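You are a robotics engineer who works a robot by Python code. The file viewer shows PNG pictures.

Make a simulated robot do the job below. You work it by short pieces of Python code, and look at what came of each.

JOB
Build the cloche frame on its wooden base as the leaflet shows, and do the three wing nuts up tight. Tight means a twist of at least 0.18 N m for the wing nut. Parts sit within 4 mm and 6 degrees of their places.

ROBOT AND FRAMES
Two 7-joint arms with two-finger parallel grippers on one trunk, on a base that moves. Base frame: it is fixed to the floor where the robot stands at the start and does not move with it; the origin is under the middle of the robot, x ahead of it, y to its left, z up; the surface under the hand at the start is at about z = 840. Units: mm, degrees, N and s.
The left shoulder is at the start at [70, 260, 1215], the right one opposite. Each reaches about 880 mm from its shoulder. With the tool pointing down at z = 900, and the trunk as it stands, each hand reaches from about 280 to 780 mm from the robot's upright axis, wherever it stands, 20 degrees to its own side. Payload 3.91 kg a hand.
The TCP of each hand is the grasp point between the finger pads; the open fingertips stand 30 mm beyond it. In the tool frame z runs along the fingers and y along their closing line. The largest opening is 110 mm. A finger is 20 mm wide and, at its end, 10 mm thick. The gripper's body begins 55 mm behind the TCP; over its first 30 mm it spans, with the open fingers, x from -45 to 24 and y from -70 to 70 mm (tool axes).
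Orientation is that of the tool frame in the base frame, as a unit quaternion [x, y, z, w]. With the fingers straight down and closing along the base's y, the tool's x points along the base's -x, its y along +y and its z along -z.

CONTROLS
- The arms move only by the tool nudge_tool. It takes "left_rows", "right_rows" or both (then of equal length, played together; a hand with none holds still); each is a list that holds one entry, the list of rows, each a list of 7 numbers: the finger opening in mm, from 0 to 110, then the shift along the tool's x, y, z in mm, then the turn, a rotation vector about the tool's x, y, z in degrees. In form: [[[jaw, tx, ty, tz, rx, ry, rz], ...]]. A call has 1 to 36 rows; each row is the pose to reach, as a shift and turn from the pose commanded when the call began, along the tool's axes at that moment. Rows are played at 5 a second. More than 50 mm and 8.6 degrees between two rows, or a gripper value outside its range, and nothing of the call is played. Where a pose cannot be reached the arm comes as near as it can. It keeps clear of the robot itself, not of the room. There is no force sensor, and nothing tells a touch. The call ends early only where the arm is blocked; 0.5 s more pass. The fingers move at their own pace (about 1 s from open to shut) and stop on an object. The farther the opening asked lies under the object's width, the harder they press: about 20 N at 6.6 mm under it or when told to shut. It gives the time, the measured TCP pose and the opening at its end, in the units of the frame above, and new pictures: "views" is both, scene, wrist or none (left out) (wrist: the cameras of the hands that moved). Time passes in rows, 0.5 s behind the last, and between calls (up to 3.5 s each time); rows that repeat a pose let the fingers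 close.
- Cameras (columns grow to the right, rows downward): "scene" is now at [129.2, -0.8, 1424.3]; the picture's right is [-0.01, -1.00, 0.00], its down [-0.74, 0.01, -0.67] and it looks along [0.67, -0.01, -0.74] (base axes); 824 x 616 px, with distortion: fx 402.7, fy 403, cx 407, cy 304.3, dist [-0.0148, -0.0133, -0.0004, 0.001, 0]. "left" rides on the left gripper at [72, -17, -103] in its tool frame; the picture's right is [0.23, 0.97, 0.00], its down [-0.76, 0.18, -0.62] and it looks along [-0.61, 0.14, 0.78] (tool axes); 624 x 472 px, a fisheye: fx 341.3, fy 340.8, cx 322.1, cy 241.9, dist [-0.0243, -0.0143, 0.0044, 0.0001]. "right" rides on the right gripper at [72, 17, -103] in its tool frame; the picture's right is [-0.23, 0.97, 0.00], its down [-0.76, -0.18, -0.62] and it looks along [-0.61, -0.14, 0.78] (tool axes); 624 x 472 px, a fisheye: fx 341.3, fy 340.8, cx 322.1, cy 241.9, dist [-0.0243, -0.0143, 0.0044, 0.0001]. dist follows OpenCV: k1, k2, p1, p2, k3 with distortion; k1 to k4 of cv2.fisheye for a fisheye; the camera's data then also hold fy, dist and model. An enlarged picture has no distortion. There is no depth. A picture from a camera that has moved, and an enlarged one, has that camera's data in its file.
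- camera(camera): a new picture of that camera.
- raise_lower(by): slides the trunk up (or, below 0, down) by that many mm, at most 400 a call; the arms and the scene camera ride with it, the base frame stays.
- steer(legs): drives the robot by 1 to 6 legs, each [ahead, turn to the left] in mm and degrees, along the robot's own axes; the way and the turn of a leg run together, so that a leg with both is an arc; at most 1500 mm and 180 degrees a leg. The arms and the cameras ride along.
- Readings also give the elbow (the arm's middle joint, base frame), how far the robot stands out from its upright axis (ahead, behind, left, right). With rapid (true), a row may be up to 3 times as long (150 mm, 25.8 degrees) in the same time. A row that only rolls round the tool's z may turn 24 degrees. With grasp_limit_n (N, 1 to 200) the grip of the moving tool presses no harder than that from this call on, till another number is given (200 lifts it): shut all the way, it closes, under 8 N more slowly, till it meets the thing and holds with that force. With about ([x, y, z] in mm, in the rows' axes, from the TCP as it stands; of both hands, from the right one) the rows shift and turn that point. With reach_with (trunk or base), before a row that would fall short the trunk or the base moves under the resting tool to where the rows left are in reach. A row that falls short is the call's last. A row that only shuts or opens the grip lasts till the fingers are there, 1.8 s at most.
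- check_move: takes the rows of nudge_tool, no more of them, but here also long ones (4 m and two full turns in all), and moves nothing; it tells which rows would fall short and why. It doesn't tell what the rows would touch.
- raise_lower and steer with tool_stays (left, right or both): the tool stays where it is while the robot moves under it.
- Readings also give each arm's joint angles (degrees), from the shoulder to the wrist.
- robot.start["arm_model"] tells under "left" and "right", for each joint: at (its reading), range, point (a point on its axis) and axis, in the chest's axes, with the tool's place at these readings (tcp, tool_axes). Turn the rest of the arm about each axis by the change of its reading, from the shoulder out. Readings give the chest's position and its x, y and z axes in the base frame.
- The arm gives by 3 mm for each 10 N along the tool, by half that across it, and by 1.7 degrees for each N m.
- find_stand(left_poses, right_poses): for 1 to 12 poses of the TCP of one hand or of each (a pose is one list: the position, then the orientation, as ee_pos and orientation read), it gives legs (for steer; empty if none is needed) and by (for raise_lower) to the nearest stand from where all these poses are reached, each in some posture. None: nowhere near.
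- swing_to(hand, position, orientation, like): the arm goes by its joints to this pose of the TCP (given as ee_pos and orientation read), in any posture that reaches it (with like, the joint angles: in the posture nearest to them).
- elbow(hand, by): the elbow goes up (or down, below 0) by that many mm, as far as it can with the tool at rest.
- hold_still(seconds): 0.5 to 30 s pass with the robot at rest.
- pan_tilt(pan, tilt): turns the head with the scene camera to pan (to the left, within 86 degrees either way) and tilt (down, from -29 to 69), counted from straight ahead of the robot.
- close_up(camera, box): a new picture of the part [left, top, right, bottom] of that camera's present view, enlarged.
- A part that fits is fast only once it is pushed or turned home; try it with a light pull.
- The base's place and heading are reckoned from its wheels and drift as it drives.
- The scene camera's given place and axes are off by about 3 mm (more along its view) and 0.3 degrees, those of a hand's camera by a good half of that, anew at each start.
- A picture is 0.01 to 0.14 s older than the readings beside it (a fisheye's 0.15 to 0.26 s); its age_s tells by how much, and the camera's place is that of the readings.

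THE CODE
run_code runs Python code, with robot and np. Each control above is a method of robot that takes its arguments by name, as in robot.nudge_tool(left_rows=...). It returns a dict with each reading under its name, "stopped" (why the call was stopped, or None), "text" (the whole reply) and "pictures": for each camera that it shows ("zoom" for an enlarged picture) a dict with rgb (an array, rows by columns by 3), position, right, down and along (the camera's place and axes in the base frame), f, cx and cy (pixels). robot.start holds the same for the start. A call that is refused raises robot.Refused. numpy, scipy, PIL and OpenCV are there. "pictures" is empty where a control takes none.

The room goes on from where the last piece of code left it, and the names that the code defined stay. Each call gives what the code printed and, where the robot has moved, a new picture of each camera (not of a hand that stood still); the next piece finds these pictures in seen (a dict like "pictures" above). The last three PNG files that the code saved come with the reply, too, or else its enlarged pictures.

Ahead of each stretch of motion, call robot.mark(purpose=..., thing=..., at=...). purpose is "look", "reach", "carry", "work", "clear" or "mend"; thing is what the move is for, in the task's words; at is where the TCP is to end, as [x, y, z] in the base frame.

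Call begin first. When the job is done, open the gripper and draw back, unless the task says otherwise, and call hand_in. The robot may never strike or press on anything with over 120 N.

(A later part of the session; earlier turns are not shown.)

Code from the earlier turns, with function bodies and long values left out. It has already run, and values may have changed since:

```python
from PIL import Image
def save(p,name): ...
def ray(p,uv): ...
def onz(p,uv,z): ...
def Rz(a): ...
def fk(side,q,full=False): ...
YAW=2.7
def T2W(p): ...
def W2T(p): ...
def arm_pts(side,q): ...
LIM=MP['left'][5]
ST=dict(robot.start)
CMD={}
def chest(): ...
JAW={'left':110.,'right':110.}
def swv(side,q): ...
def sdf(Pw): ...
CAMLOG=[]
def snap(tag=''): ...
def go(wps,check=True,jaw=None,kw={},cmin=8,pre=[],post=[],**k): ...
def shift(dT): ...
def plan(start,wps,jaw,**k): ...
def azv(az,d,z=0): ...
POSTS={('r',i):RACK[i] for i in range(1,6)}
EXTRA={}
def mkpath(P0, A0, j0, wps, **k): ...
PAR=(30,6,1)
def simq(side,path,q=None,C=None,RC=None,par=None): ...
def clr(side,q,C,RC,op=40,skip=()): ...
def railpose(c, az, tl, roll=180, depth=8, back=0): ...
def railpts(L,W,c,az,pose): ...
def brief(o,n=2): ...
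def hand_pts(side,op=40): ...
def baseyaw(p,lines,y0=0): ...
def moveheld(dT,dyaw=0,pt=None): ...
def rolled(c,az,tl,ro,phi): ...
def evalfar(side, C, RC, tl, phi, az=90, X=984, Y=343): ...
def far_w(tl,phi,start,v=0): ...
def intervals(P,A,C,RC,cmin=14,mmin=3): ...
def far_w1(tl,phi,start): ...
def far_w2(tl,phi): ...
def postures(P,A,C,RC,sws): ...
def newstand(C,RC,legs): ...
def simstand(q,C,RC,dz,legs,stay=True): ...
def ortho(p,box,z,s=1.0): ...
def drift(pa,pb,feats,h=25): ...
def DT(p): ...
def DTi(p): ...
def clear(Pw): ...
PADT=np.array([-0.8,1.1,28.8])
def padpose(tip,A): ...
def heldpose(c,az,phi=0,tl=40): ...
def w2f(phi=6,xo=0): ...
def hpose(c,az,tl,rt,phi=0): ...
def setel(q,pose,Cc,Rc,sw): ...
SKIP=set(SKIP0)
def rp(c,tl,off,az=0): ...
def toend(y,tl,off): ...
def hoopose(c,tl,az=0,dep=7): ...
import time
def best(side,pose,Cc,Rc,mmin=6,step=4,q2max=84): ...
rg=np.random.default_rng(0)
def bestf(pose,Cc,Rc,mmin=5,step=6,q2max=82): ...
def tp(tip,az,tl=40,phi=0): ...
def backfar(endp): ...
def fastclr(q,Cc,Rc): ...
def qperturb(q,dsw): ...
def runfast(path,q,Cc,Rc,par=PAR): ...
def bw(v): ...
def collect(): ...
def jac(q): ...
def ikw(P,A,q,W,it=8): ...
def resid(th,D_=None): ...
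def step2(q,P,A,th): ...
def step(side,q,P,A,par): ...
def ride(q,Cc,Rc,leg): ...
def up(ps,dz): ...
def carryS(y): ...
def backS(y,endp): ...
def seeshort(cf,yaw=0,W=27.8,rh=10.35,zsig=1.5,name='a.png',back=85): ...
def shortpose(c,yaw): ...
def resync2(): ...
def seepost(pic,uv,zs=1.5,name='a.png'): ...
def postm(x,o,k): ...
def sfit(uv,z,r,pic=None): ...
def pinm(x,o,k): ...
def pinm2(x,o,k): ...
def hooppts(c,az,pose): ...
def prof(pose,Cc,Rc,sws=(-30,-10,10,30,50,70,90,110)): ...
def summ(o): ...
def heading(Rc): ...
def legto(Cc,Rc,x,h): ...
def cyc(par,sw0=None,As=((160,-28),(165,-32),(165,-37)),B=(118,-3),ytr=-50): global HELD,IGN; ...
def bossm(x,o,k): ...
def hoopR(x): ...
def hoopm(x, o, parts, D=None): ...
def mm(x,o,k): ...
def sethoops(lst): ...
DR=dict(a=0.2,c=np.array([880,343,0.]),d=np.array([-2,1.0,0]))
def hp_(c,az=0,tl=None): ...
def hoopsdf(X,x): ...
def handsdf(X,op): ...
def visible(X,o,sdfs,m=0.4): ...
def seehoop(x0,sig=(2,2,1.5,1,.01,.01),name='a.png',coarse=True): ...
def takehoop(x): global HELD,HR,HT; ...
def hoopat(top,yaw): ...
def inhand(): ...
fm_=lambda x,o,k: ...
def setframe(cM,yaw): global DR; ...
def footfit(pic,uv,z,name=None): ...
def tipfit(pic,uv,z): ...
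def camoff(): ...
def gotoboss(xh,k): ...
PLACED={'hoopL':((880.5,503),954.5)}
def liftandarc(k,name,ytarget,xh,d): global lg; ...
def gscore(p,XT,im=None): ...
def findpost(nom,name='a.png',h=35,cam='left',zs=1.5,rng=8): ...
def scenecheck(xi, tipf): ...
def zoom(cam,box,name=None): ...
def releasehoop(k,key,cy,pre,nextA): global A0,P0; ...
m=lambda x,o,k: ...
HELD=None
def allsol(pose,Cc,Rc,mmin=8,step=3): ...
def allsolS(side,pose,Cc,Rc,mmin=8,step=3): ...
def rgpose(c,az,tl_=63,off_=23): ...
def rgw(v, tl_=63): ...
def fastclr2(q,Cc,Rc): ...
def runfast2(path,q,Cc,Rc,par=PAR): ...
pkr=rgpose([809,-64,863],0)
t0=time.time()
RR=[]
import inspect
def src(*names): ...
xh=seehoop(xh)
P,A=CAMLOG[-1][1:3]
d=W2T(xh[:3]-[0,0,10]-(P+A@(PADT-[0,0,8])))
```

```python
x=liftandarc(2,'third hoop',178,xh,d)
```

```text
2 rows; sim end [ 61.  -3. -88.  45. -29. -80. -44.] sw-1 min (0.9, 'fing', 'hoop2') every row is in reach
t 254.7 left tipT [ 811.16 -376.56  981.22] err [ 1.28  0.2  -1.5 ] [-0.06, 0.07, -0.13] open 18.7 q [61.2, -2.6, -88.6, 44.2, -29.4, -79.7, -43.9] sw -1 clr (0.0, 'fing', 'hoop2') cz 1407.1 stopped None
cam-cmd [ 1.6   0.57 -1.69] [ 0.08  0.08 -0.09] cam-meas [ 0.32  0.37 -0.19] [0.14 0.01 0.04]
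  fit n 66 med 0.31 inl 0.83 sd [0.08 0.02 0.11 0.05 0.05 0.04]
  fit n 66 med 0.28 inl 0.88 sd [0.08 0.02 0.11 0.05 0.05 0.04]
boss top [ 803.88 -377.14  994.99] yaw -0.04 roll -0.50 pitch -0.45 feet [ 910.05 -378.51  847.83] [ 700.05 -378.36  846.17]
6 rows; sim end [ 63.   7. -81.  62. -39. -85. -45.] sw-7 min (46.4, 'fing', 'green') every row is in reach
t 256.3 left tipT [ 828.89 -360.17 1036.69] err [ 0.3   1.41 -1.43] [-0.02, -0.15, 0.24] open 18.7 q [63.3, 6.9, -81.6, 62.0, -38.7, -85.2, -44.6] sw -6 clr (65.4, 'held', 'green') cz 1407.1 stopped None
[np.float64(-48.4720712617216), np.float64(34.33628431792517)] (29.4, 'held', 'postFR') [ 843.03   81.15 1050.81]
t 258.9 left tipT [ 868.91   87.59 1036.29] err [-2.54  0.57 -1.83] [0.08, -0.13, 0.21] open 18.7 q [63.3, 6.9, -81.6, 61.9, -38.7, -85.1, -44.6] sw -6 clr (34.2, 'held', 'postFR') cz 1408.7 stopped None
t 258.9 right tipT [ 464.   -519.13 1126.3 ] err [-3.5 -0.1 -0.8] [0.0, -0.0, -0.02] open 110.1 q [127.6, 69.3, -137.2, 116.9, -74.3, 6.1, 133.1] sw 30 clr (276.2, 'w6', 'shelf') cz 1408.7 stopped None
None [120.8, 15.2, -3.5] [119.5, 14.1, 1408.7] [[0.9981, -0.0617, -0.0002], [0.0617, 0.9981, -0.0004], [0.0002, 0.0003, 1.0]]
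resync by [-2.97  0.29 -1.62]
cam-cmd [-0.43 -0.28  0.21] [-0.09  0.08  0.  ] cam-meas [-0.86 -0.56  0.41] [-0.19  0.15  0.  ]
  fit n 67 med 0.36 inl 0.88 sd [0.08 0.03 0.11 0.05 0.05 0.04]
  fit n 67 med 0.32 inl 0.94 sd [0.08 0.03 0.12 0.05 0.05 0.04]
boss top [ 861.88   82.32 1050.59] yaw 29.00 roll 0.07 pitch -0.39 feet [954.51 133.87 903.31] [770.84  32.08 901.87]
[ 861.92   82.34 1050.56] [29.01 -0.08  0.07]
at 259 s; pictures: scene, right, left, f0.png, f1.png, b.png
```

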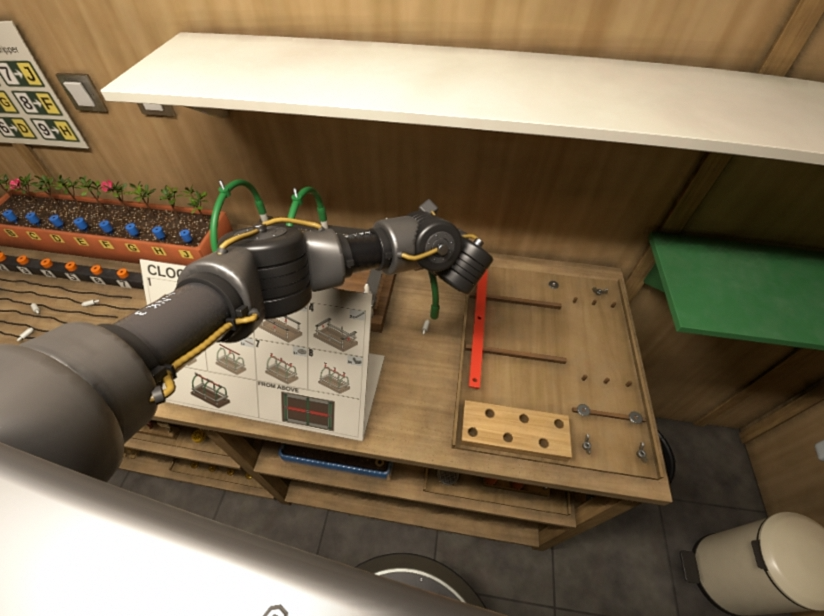

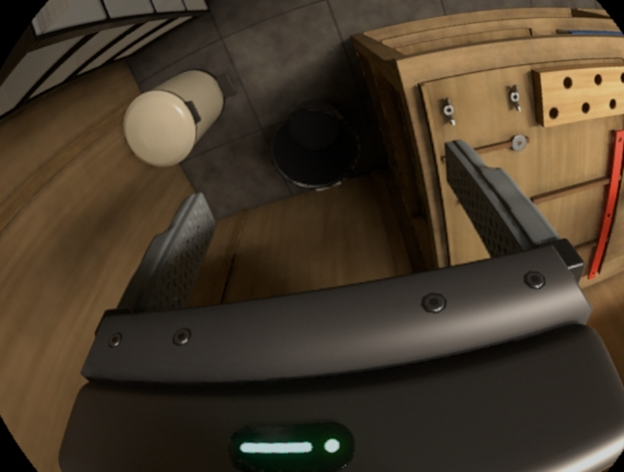

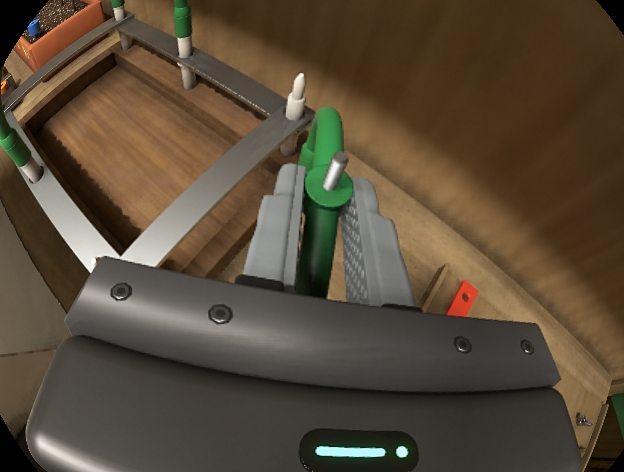

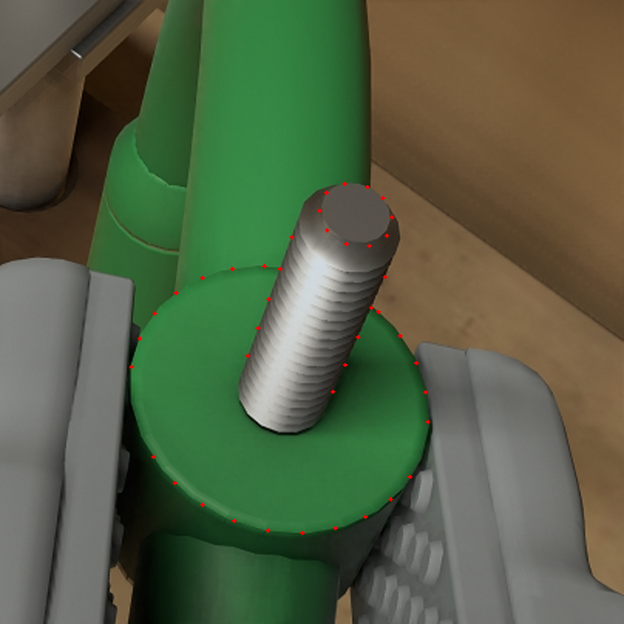

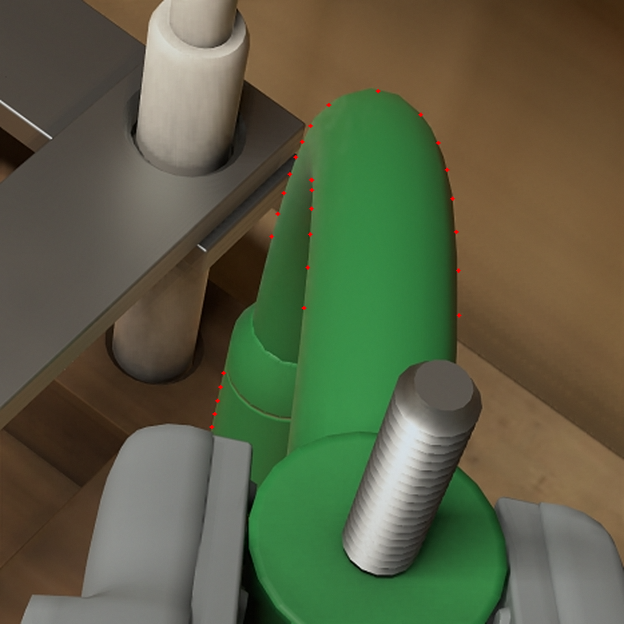

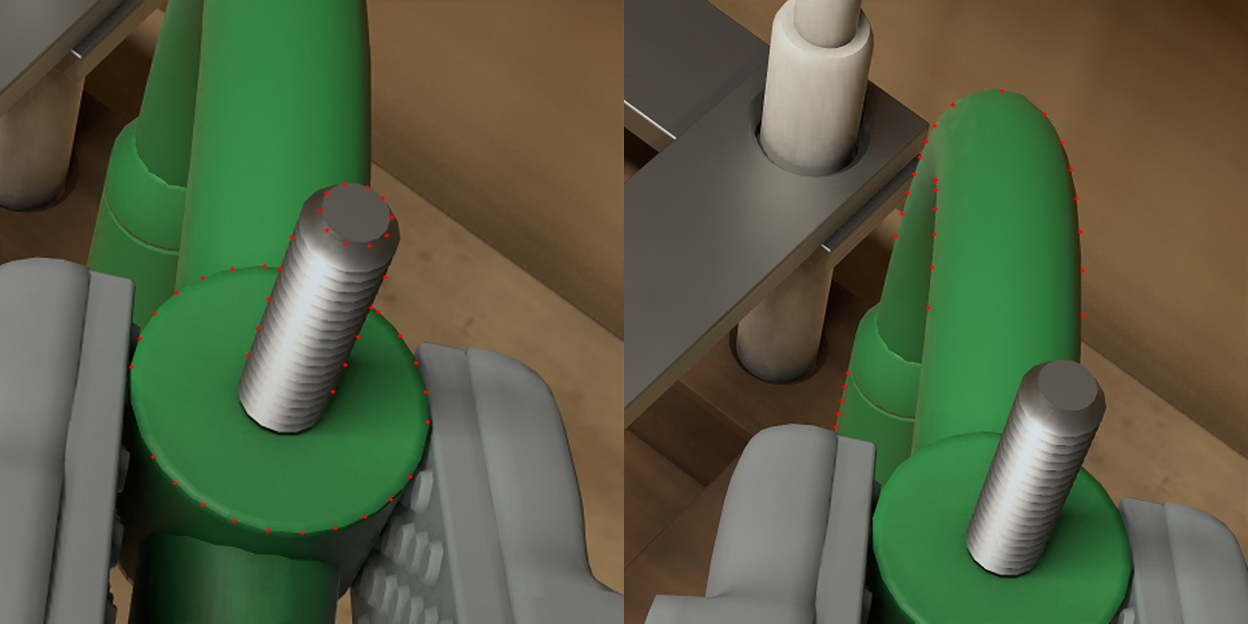

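```python
fr=findpost([984,174,979])
print(POSTS);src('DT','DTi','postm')
print([ (c[0]) for c in CAMLOG[-22:]])
```

```text
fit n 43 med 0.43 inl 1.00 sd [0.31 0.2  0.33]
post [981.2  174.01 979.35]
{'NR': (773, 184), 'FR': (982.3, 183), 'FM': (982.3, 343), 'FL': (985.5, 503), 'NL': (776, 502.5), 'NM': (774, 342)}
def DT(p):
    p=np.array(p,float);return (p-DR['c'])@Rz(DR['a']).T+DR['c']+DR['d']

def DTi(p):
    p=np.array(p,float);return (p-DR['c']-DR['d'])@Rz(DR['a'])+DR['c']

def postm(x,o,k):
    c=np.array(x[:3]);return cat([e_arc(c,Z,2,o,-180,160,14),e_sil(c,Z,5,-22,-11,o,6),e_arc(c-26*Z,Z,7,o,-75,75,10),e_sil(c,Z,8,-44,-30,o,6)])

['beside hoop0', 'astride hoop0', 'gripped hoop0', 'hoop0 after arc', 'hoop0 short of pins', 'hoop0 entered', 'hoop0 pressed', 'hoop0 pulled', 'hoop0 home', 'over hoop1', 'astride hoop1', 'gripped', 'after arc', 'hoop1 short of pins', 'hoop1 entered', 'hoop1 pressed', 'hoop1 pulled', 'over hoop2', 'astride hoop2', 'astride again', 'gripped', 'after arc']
at 259 s; pictures: a.png
```

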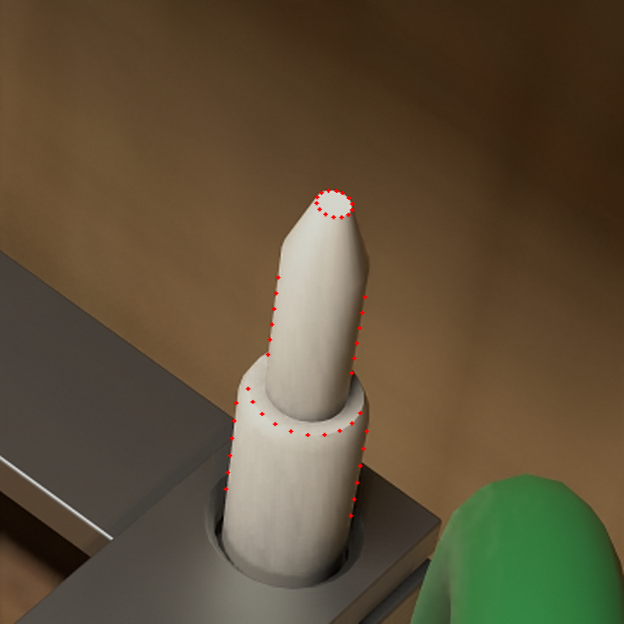

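```python
setframe([878.4,335.5],-0.8)
yw=-0.8;cR=fr-azv(yw,105);top=cR+[0,0,157]
w=[(*hoopat([870,98,1105],10),0),(*hoopat(top-[0,60,0],yw),0),(*hoopat(top-[0,55,0],yw),0,.15)]
for par in(PAR,'th'):o=simq('left',plan(CMD['left'],w,0,v=25,w=7,blend=12),par=par);brief(o,1)
go(w,v=25,w=7,blend=12,cmin=6);snap('hoop2 short of pins');x=seehoop(inhand(),sig=(1,1,1,1,.5,.3),coarse=False,name='c.png');fr=findpost(fr);print(scenecheck(inhand(),fr))
```

```text
33held/postFR 35held/postFR 37held/postFR 41held/postFR 23cam/lamp 14cam/lamp 14cam/lamp 14cam/lamp
    end [ 80.  29. -98.  91. -32. -61. -53.] sw11 maxerr 0.0 min margin 31 min (14.3, 'cam', 'lamp')
    33held/postFR 35held/postFR 37held/postFR 41held/postFR 23cam/lamp 14cam/lamp 14cam/lamp 14cam/lamp
    end [ 80.  29. -99.  91. -32. -60. -52.] sw12 maxerr 0.0 min margin 31 min (14.3, 'cam', 'lamp')
8 rows; sim end [ 80.  29. -98.  91. -32. -61. -53.] sw11 min (14.3, 'cam', 'lamp') every row is in reach
t 260.9 left tipT [ 884.71  121.26 1122.77] err [ 0.97 -0.34  0.52] [0.27, 0.34, 0.07] open 18.7 q [79.2, 28.9, -97.3, 90.5, -33.0, -60.6, -53.4] sw 11 clr (13.1, 'cam', 'lamp') cz 1408.7 stopped None
cam-cmd [-0.47 -1.71  1.16] [ 0.09  0.31 -0.07] cam-meas [-1.44 -1.37  0.64] [-0.17 -0.03 -0.13]
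  fit n 67 med 0.42 inl 0.78 sd [0.08 0.02 0.12 0.05 0.05 0.04]
  fit n 68 med 0.40 inl 0.81 sd [0.08 0.02 0.12 0.05 0.05 0.04]
boss top [ 875.75  118.73 1137.42] yaw -0.87 roll 0.21 pitch -0.18 feet [981.2  117.69 989.75] [771.22 120.87 989.1 ]
  fit n 45 med 0.40 inl 0.93 sd [0.39 0.11 0.64]
post [980.12 174.12 980.68]
  fit n 11 med 0.58 inl 0.73 sd [0.11 0.09 0.01]
  fit n 13 med 0.76 inl 0.54 sd [0.11 0.07 0.01]
  fit n 21 med 0.31 inl 0.95 sd [0.07 0.04 0.01]
  fit n 28 med 0.47 inl 0.82 sd [0.07 0.04 0.01]
[array([ 0.49, 56.87, -8.16]), array([ 0.02, 55.88, -9.3 ])]
at 261 s; pictures: scene, left, f0.png, f1.png, b.png
```

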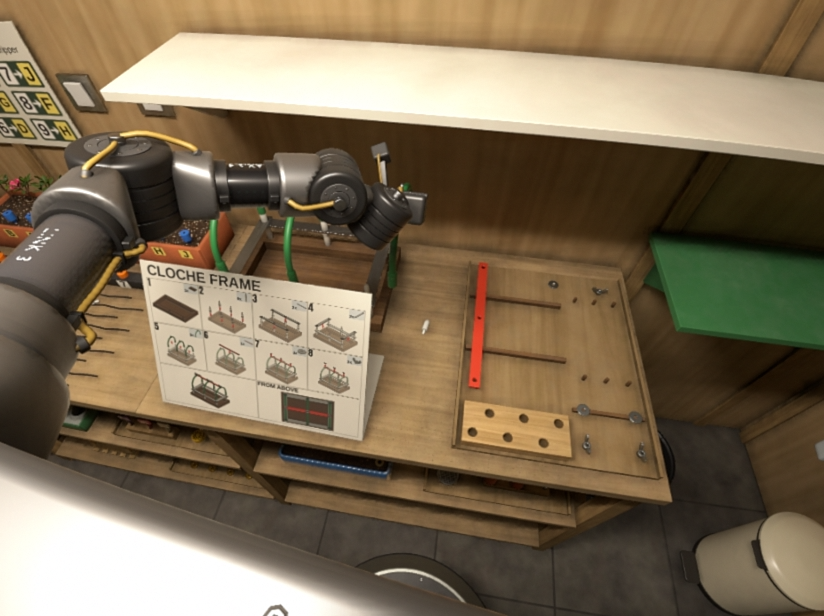

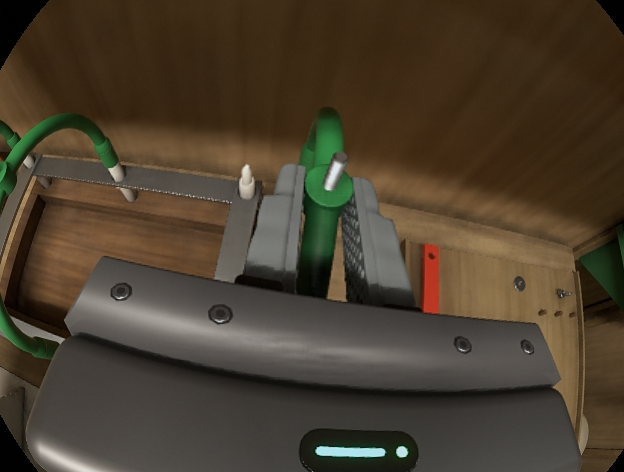

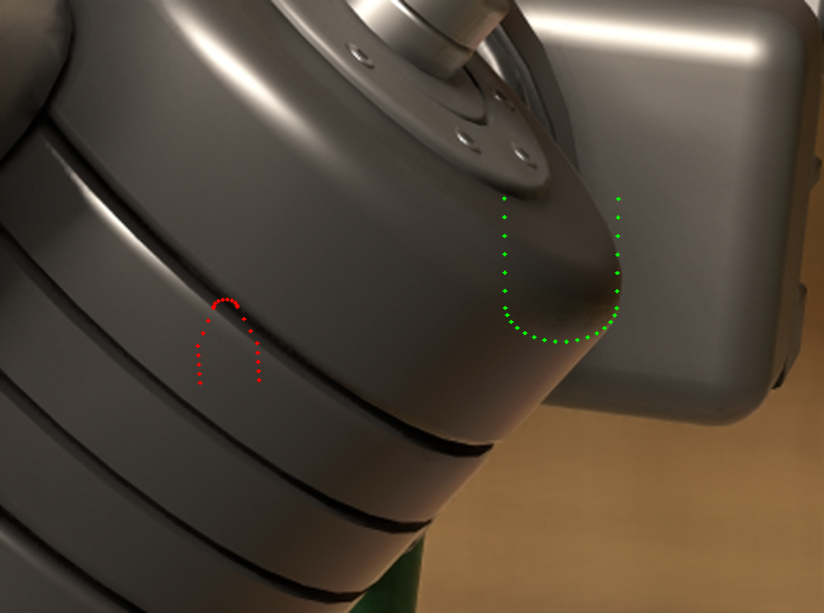

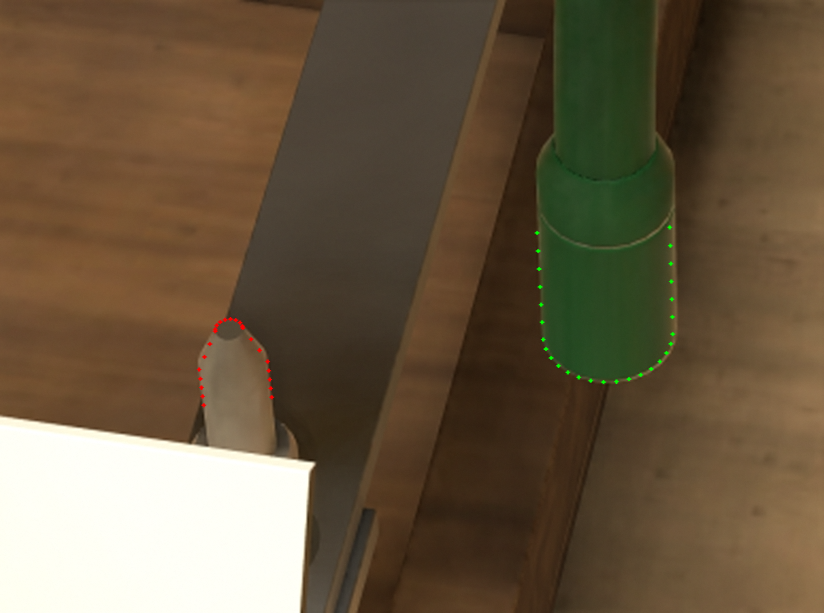

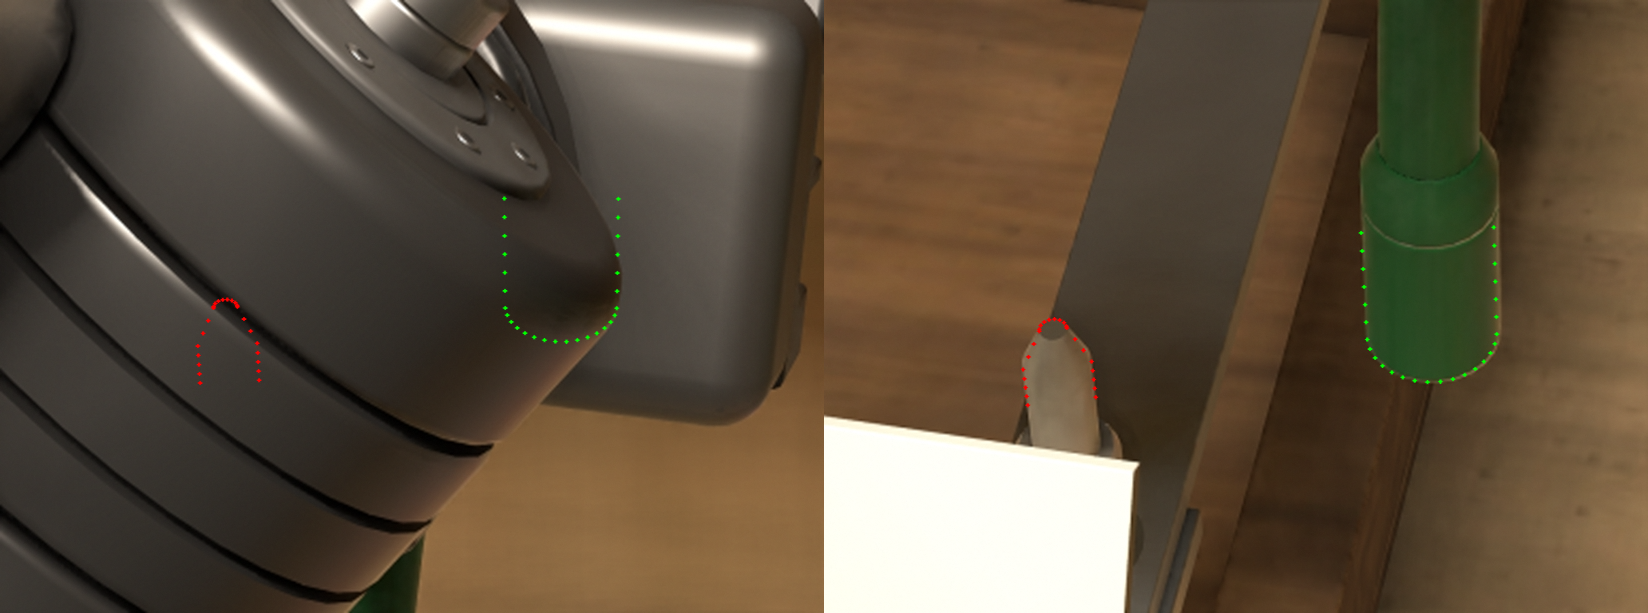

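```python
w=[(*shift([-0.3,52,0]),0),(*shift([-0.3,55.8,-3]),0,.35),(*shift([-0.3,55.8,-17]),0,.25)]
go(w,v=22,blend=3,cmin=-50);snap('hoop2 entered');x=seehoop(inhand(),sig=(1,1,1,1,.5,.3),coarse=False,name='c.png');print(W2T(inhand()[:3]),inhand()[3:]-[YAW,0,0])
z_=zoom('scene',[330,255,400,315]);save(z_,'a.png')
```

```text
8 rows; sim end [  80.   36. -104.   93.  -21.  -57.  -59.] sw15 min (2.0, 'held', 'postNR') every row is in reach
t 262.9 left tipT [ 883.31  177.15 1105.18] err [-0.19 -0.11 -0.18] [0.13, 0.09, -0.15] open 18.7 q [79.7, 36.0, -103.6, 93.1, -21.8, -57.1, -59.4] sw 14 clr (2.7, 'held', 'postNR') cz 1408.2 stopped None
cam-cmd [-0.27 -0.16  0.28] [ 0.21  0.06 -0.12] cam-meas [-0.08 -0.05  0.45] [ 0.08 -0.03  0.03]
  fit n 66 med 0.40 inl 0.80 sd [0.08 0.02 0.11 0.05 0.05 0.04]
  fit n 68 med 0.32 inl 0.84 sd [0.08 0.02 0.12 0.05 0.05 0.04]
boss top [ 875.63  176.06 1119.64] yaw -0.90 roll 0.33 pitch -0.39 feet [981.65 175.24 972.37] [771.68 178.55 970.92]
[ 875.63  176.08 1119.6 ] [-0.92  0.21  0.05]
at 263 s; pictures: scene, left, f1.png, c.png, a.png
```

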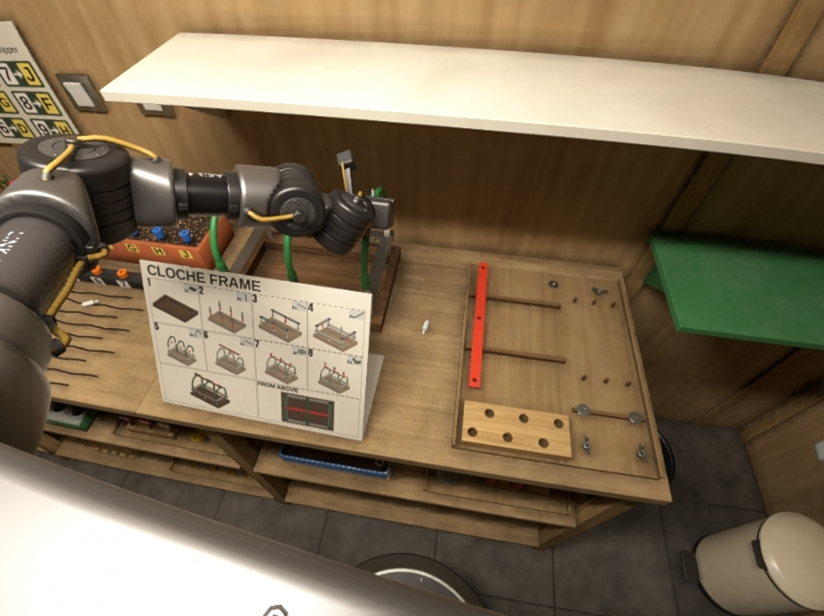

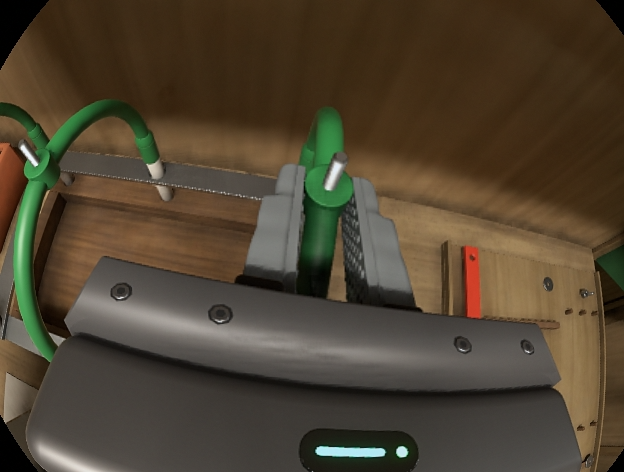

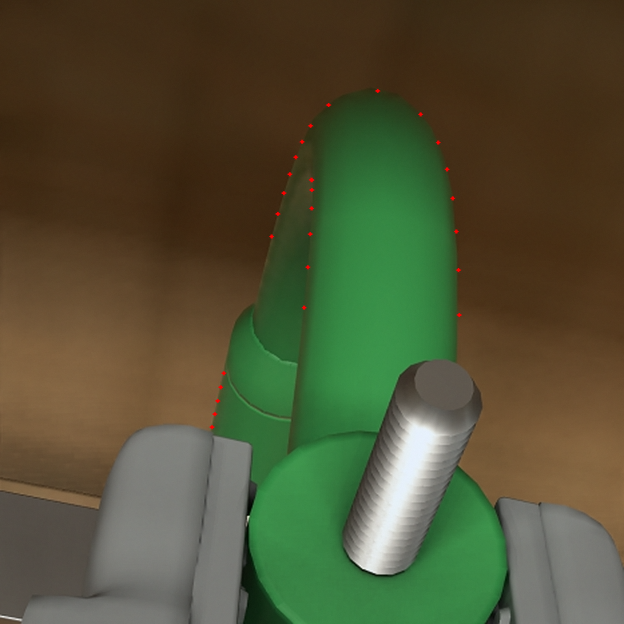

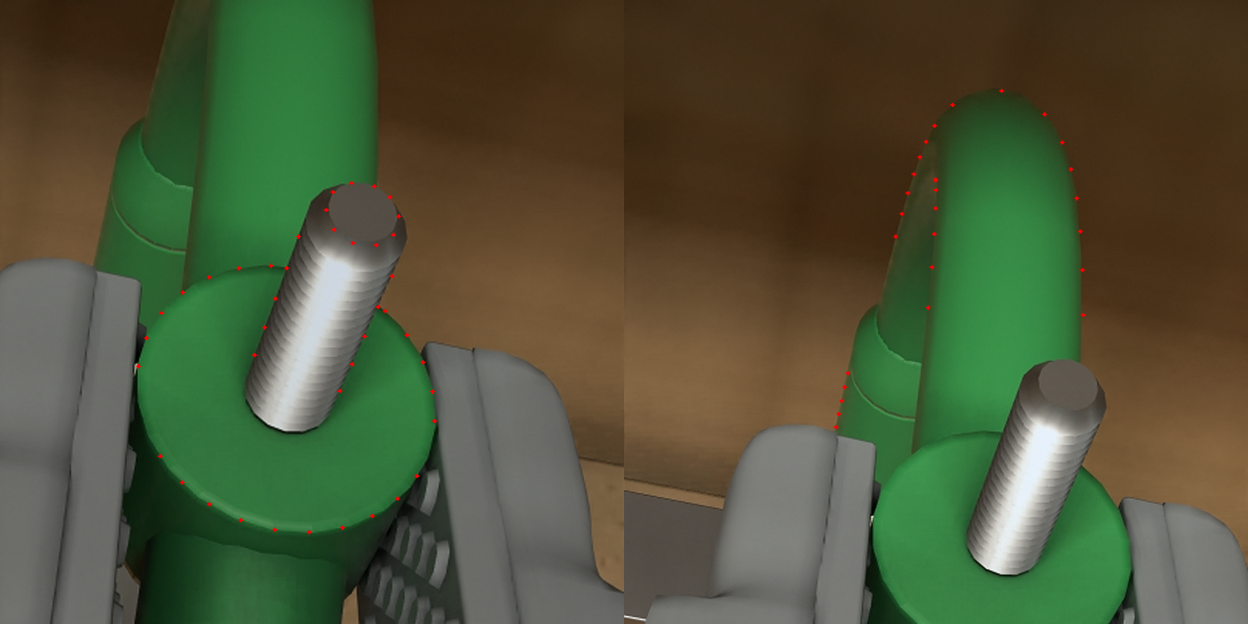

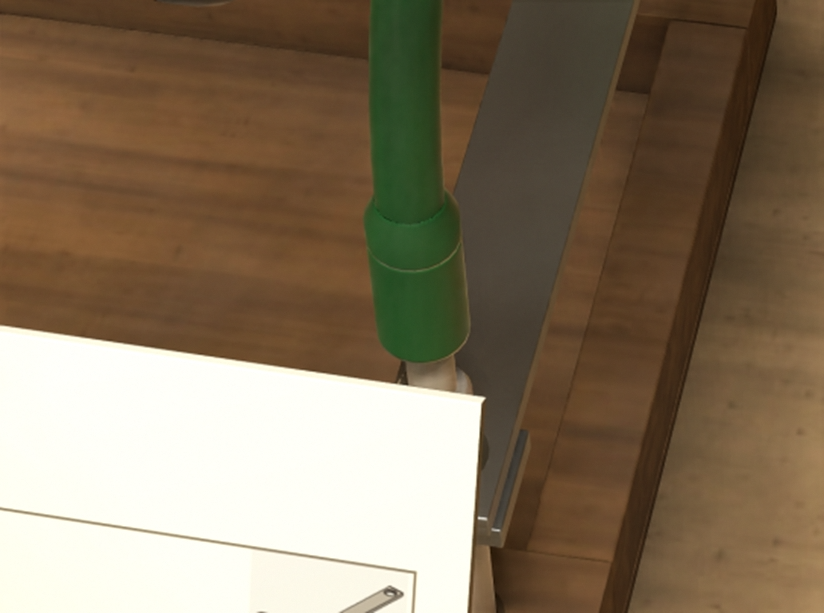

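```python
robot.mark(purpose='work',thing='third hoop',at=shift([0,0,-23])[0].round().tolist())
go([(*shift([0,-0.5,-14]),0),(*shift([0,-0.5,-23]),0,.4)],v=8,blend=2,cmin=-50);snap('hoop2 pressed');x=seehoop(inhand(),sig=(1,1,1,1,.5,.3),coarse=False,name='c.png');print(W2T(inhand()[:3]),inhand()[3:]-[YAW,0,0])
z_=zoom('scene',[340,200,420,300]);save(z_,'a.png')
```

```text
7 rows; sim end [  78.   35. -107.   91.  -16.  -57.  -61.] sw16 min (0.0, 'held', 'postNR') every row is in reach
t 264.5 left tipT [ 883.44  176.42 1086.3 ] err [-0.12 -0.32  3.82] [-0.02, -0.17, -0.11] open 18.7 q [78.6, 35.1, -106.4, 91.1, -16.2, -56.6, -61.6] sw 15 clr (0.0, 'held', 'postNR') cz 1409.1 stopped None
cam-cmd [ 0.45 -0.64  5.57] [ 0.11 -0.22 -0.06] cam-meas [ 0.58 -0.33  1.75] [ 0.13 -0.05  0.05]
  fit n 68 med 0.38 inl 0.75 sd [0.08 0.02 0.11 0.05 0.05 0.04]
  fit n 67 med 0.35 inl 0.84 sd [0.08 0.02 0.11 0.05 0.05 0.04]
boss top [ 876.41  175.09 1102.  ] yaw -0.78 roll 0.27 pitch -0.51 feet [982.73 174.34 954.95] [772.76 177.19 953.07]
[ 876.36  175.12 1101.99] [-0.86  0.1  -0.22]
at 265 s; pictures: scene, left, f1.png, c.png, a.png
```

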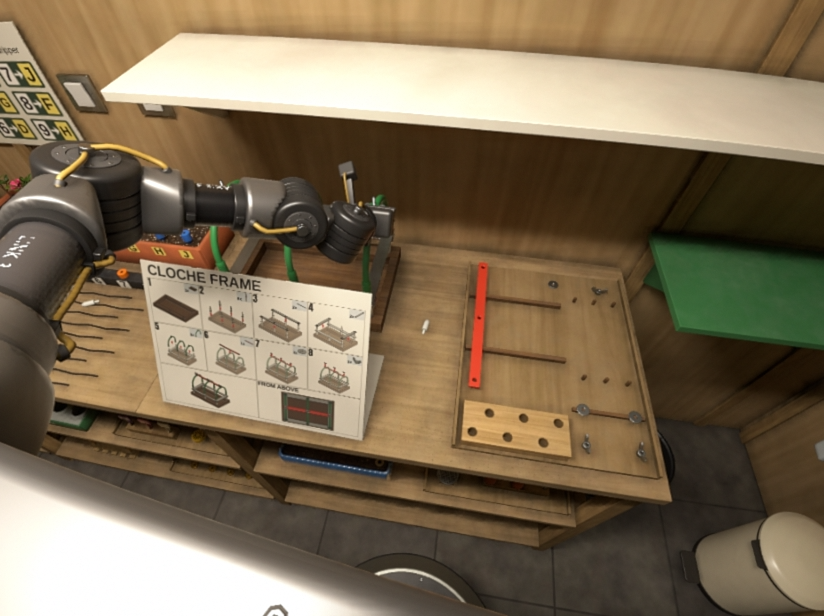

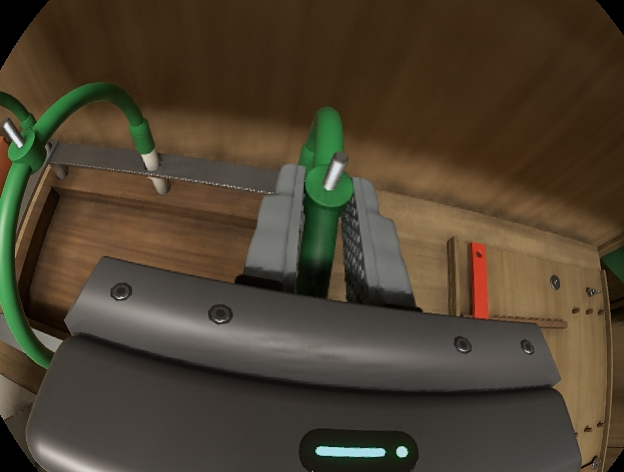

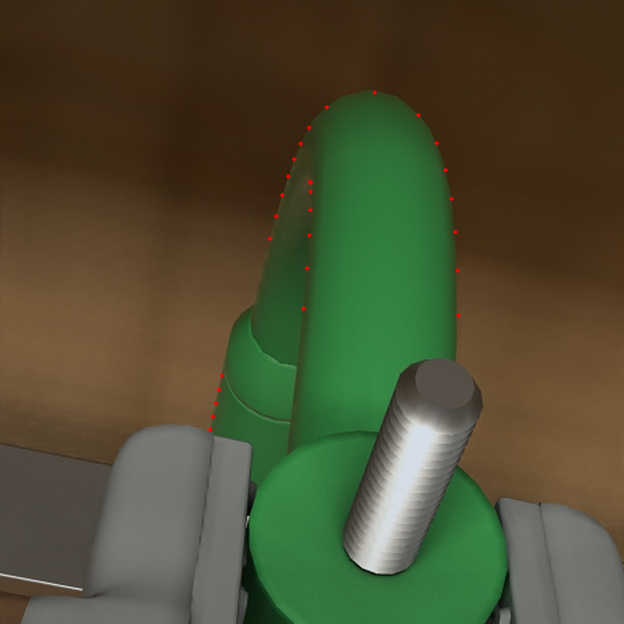

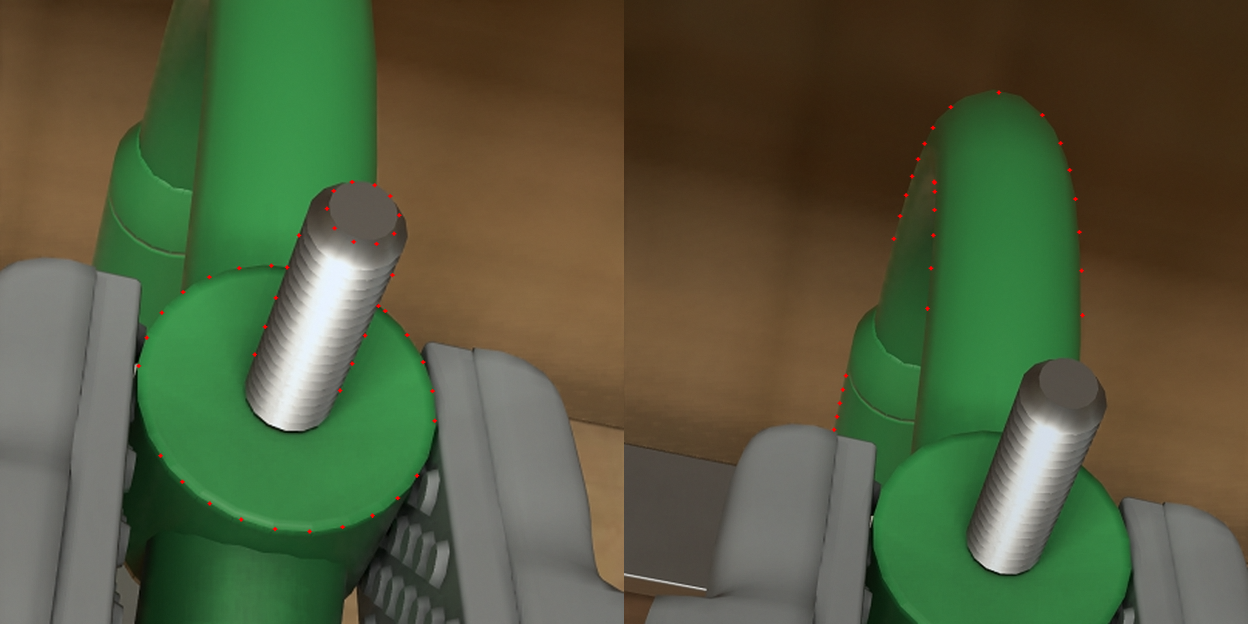

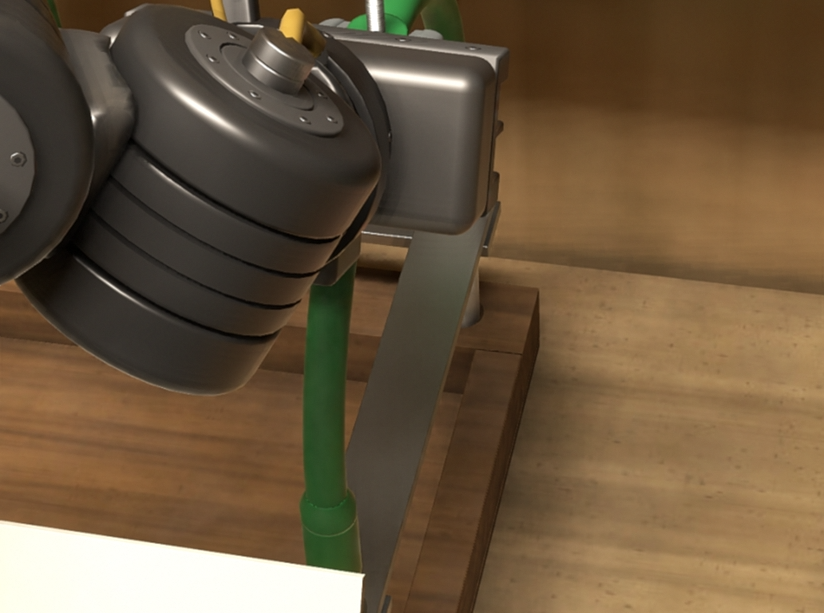

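```python
pr=robot.camera(camera='right')['pictures']['right'];im=Image.fromarray(pr['rgb']).resize((1248,944),Image.LANCZOS);im.save('a.png')
for u in [(208,10),(130,45),(60,80),(0,115),(200,3),(165,120),(315,150)]:print(u,onz(pr,u,0).round())
print(ST['right_elbow'],ST['right_ee_pos'],pr['position'])
P,A,o=arm_pts('right',np.array(ST['right_joint angles']));
for k,v in o.items():print(k,v.min(0).round(),v.max(0).round())
```

```text
(208, 10) [ 242. -850.    0.]
(130, 45) [  215. -1200.     0.]
(60, 80) [  149. -1622.     0.]
(0, 115) [   34. -2179.     0.]
(200, 3) [ 201. -868.    0.]
(165, 120) [  583. -1194.     0.]
(315, 150) [ 920. -656.    0.]
[287.0, -602.2, 1483.4] [487.3, -497.0, 1158.5] [ 415.  -477.4 1260.1]
w6 [ 345. -542.  -96.] [ 454. -433.  -25.]
l56 [ 354. -526.  -64.] [ 439. -442.   20.]
w5 [ 335. -539.  -29.] [ 452. -423.   61.]
fore [ 180. -642.  -23.] [ 418. -446.  115.]
elb [ 144. -674.    7.] [ 267. -539.  144.]
up [  19. -629.  -54.] [ 256. -238.  130.]
at 265 s; pictures: a.png
```

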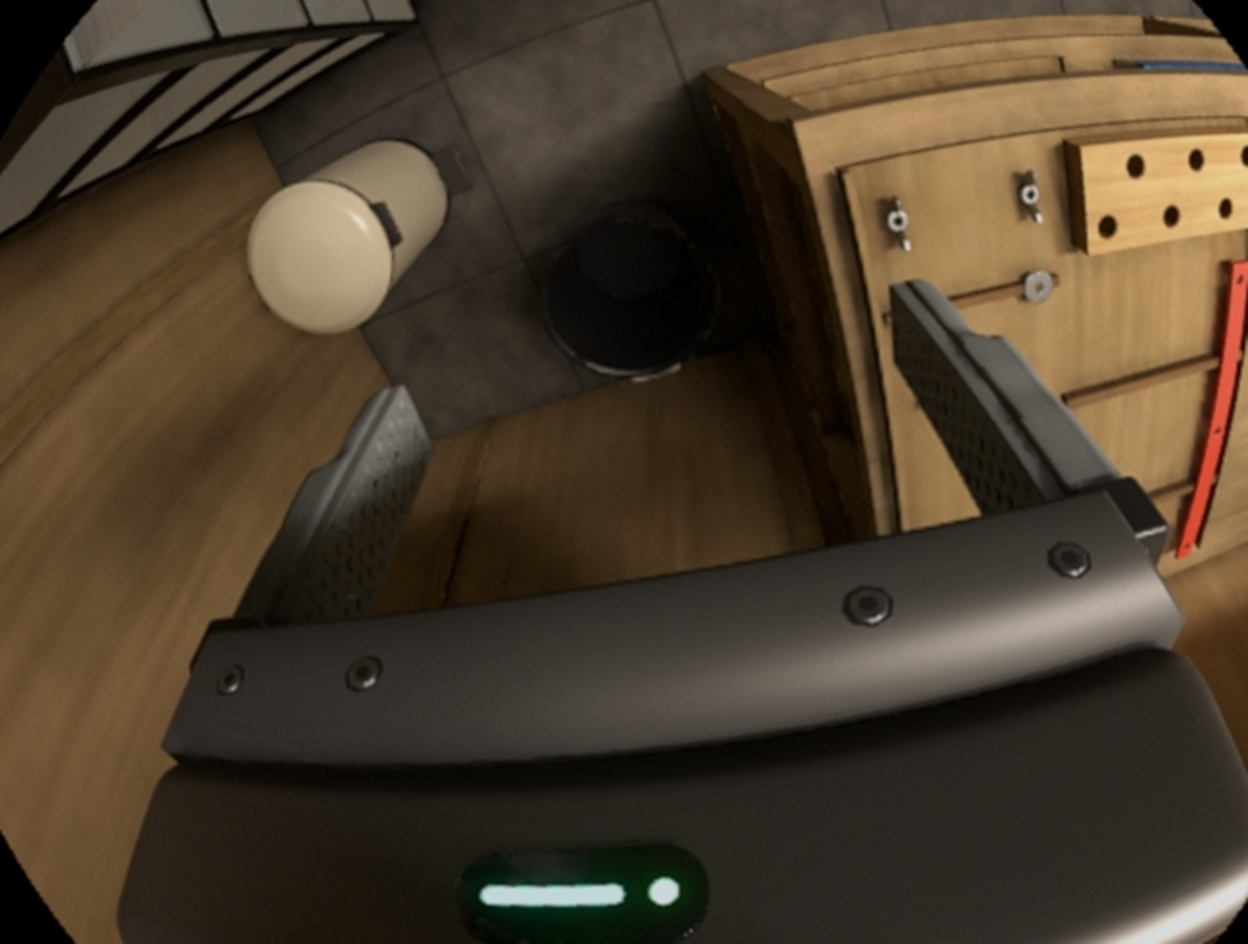

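```python
o_=np.array(pr['position']);dv=ray(pr,(35,45));dv=np.array(dv).ravel();t=np.hypot(242-o_[0],-850-o_[1])/np.hypot(*dv[:2]);print('cabinet top corner',o_+t*dv)
HELD_h=HELD;HELD=None
PLACED['hoopR']=((879+(183-343)*0.009,183),954.5);sethoops(PLACED)
C,RC=chest();q0=np.array(ST['left_joint angles']);P0,A0=shift([0,0,5]);t=W2T(inhand()[:3])
def ridemany(q,C,RC,legs,n=4):
    out=[];qr=np.array(ST['right_joint angles'])
    for lg in legs:
        m=min((clr('left',q,*newstand(C,RC,[lg[0]*f,lg[1]*f]),32) for f in np.linspace(0,1,n+1)[1:]),key=lambda x:x[0]);mr=min((clr('right',qr,*newstand(C,RC,[lg[0]*f,lg[1]*f]),110) for f in (.5,1)),key=lambda x:x[0])
        C,RC=newstand(C,RC,lg);P,A=fk('left',q);out.append((C[:2].round(),round(heading(RC)),W2T(RC@P+C).round(),m,mr))
    return C,RC,out
for endp,az,legs in [([790,-120,1040],10,[[-30,27],[-95,0],[0,-45],[50,-12]]),([770,-150,1040],0,[[-30,27],[-95,0],[0,-45],[50,-12]]),([800,-60,1150],10,[[-30,27],[-95,0],[0,-45],[50,-12]])]:
    w=[(P0+T2W([-12,0,18]),A0,32,.6),(*hp_([t[0]-23,t[1]-11,1133]),32),(*hp_([835,90,1120],0),32),(*hp_(endp,az),32)]
    pth=mkpath(P0,A0,32,w,v=38,blend=15);o=simq('left',pth);brief(o,1)
    C2,R2,out=ridemany(o[-1][0],C,RC,legs)
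    for x_ in out:print('    ',x_)
```

```text
cabinet top corner [ 252.48 -854.69  868.59]
    3fing/hoopR 7fing/hoopR 15fing/hoopR 32fing/hoopR 44cam/shelf 59cam/shelf 74cam/shelf 88cam/shelf 96elb/leaf 101elb/leaf 107elb/leaf 110elb/leaf
    end [ 65. -11. -92.  57. -35. -80. -46.] sw-3 maxerr 0.0 min margin 12 min (3.6, 'fing', 'hoopR')
     (array([90.,  8.]), 23, array([ 730.,  184., 1051.]), (-2.5, 'body', 'leaf'), (108.9, 'w6', 'shelf'))
     (array([  3., -30.]), 23, array([ 641.,  151., 1051.]), (-3.0, 'body', 'leaf'), (153.2, 'w6', 'shelf'))
     (array([  3., -30.]), -22, array([ 582., -355., 1051.]), (77.4, 'body', 'leaf'), (353.1, 'w6', 'shelf'))
     (array([ 47., -53.]), -34, array([ 545., -493., 1051.]), (183.6, 'fing', 'green'), (512.3, 'body', 'table'))
    3fing/hoopR 7fing/hoopR 14fing/hoopR 30fing/hoopR 43cam/shelf 58cam/shelf 72cam/shelf 87cam/shelf 101elb/leaf 100elb/leaf 103elb/leaf 106elb/leaf 108elb/leaf
    end [ 66. -10. -98.  63. -33. -76. -48.] sw1 maxerr 0.0 min margin 13 min (3.6, 'fing', 'hoopR')
     (array([90.,  8.]), 23, array([ 725.,  151., 1051.]), (-1.1, 'body', 'leaf'), (108.9, 'w6', 'shelf'))
     (array([  3., -30.]), 23, array([ 636.,  118., 1051.]), (-2.6, 'body', 'leaf'), (153.2, 'w6', 'shelf'))
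     (array([  3., -30.]), -22, array([ 554., -374., 1051.]), (98.9, 'body', 'leaf'), (353.1, 'w6', 'shelf'))
     (array([ 47., -53.]), -34, array([ 514., -507., 1051.]), (202.7, 'fing', 'green'), (512.3, 'body', 'table'))
    3fing/hoopR 7fing/hoopR 15fing/hoopR 33cam/shelf 41cam/shelf 45cam/shelf 49cam/shelf 54cam/shelf 57cam/shelf 58cam/shelf
    end [ 62.  -2. -65.  77. -59. -95. -48.] sw-24 maxerr 0.0 min margin 20 min (3.6, 'fing', 'hoopR')
     (array([90.,  8.]), 23, array([ 712.,  242., 1161.]), (50.3, 'body', 'leaf'), (108.9, 'w6', 'shelf'))
     (array([  3., -30.]), 23, array([ 623.,  209., 1161.]), (27.5, 'fing', 'leaf'), (153.2, 'w6', 'shelf'))
     (array([  3., -30.]), -22, array([ 610., -301., 1161.]), (36.4, 'fing', 'leaf'), (353.1, 'w6', 'shelf'))
     (array([ 47., -53.]), -34, array([ 583., -446., 1161.]), (214.1, 'elb', 'leaf'), (512.3, 'body', 'table'))
at 265 s; pictures: none, as the robot has not moved
```

```python
w=[(P0+T2W([-12,0,18]),A0,32,.6),(*hp_([t[0]-23,t[1]-3,1133]),32),(*hp_([795,175,1172],10),32)]
pth=mkpath(P0,A0,32,w,v=38,blend=15);o=simq('left',pth);brief(o,1);qe=o[-1][0]
import itertools
def ridgesim(q,Cc,Rc,v,par=PAR,verbose=False,sw0=None):
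    global HELD
    P,A=fk('left',q);st=(Rc@P+Cc,Rc@A);pk=rgpose([809,-64,862.5],0);HELD=None
    p1=mkpath(*st,36,[(*up(pk,45),36),(*pk,36)],v=40,w=8,blend=15);o1=simq('left',p1,q,Cc,Rc,par);q1=o1[-1][0]
    if sw0 is not None:q1=setel(q1,pk,Cc,Rc,sw0)
    HELD=railpts(345,22,np.array([809,-64,862.5]),0,pk)
    p2=mkpath(*pk,0,rgw(v),v=35,w=8,blend=15);o2=simq('left',p2,q1,Cc,Rc,par);HELD=None
    if verbose:brief(o1,2);brief(o2,1)
    return o1,o2
SKIP0=set(SKIP);print(SKIP0)
for legs in ([[-110,12],[-60,0],[0,-43],[100,0]],[[-170,14],[0,-45],[105,0]]):
    C2,R2,out=ridemany(qe,C,RC,legs)
    for x_ in out:print('    ',x_)
    for v in ([9,12,877,36,885,70],[10,25,856,45,867,61]):
        for par in(PAR,'th'):
            o1,o2=ridgesim(qe,C2,R2,v,par);print(summ(o1),'|',summ(o2[:-4]),'|',summ(o2[-4:]))
```

```text
3fing/hoopR 5fing/hoopR 21cam/shelf 40cam/shelf 52cam/shelf 58cam/shelf
    end [ 41.  19. -25. 109. -77. -94. -65.] sw-48 maxerr 0.0 min margin 4 min (3.6, 'fing', 'hoopR')
{('body', 'wall'), ('fing', 'postNR'), ('fing', 'postNL'), ('fing', 'postFL'), ('fing', 'postNM'), ('fing', 'postFM'), ('fing', 'postFR')}
     (array([10.,  8.]), 8, array([ 619.,  307., 1183.]), (49.8, 'fing', 'leaf'), (276.9, 'w6', 'shelf'))
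     (array([-50.,  -0.]), 8, array([ 559.,  301., 1183.]), (53.3, 'fing', 'leaf'), (313.8, 'w6', 'shelf'))
     (array([-50.,  -0.]), -35, array([ 599., -195., 1183.]), (52.9, 'fing', 'leaf'), (445.8, 'body', 'table'))
     (array([ 33., -57.]), -35, array([ 679., -255., 1183.]), (89.8, 'elb', 'leaf'), (564.1, 'body', 'table'))
33body/table e0 j5:9 dq23 sw45 | -10w5/shelf e0 j5:1 dq16 sw-7 | -9fore/shelf e0 j6:19 dq11 sw13
33body/table e0 j5:8 dq25 sw45 | -10l56/shelf e0 j5:0 dq16 sw73 | -10w5/shelf e0 j4:1 dq33 sw89
33body/table e0 j5:9 dq23 sw45 | -6w5/shelf e0 j6:12 dq23 sw-20 | -10w5/shelf e0 j6:13 dq12 sw-6
33body/table e0 j5:8 dq25 sw45 | -7w5/shelf e0 j5:2 dq39 sw-18 | -9w5/shelf e0 j6:14 dq12 sw-8
     (array([-50.,   3.]), 10, array([ 548.,  325., 1183.]), (51.7, 'fing', 'leaf'), (298.6, 'w6', 'shelf'))
     (array([-50.,   3.]), -35, array([ 599., -191., 1183.]), (55.0, 'fing', 'leaf'), (439.6, 'body', 'table'))
     (array([ 36., -57.]), -35, array([ 682., -255., 1183.]), (86.9, 'elb', 'leaf'), (561.7, 'body', 'table'))
33body/table e0 j5:9 dq23 sw45 | -10w5/shelf e0 j5:2 dq17 sw-12 | -10fore/shelf e0 j6:16 dq9 sw7
33body/table e0 j5:8 dq25 sw45 | -11w5/shelf e0 j5:0 dq15 sw73 | -10fore/shelf e0 j4:2 dq40 sw90
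33body/table e0 j5:9 dq23 sw45 | -5w5/shelf e0 j6:11 dq22 sw-21 | -10w5/shelf e0 j6:12 dq12 sw-8
33body/table e0 j5:8 dq25 sw45 | -9w5/shelf e0 j5:0 dq38 sw-20 | -9w5/shelf e0 j6:13 dq11 sw-10
at 265 s; pictures: none, as the robot has not moved
```

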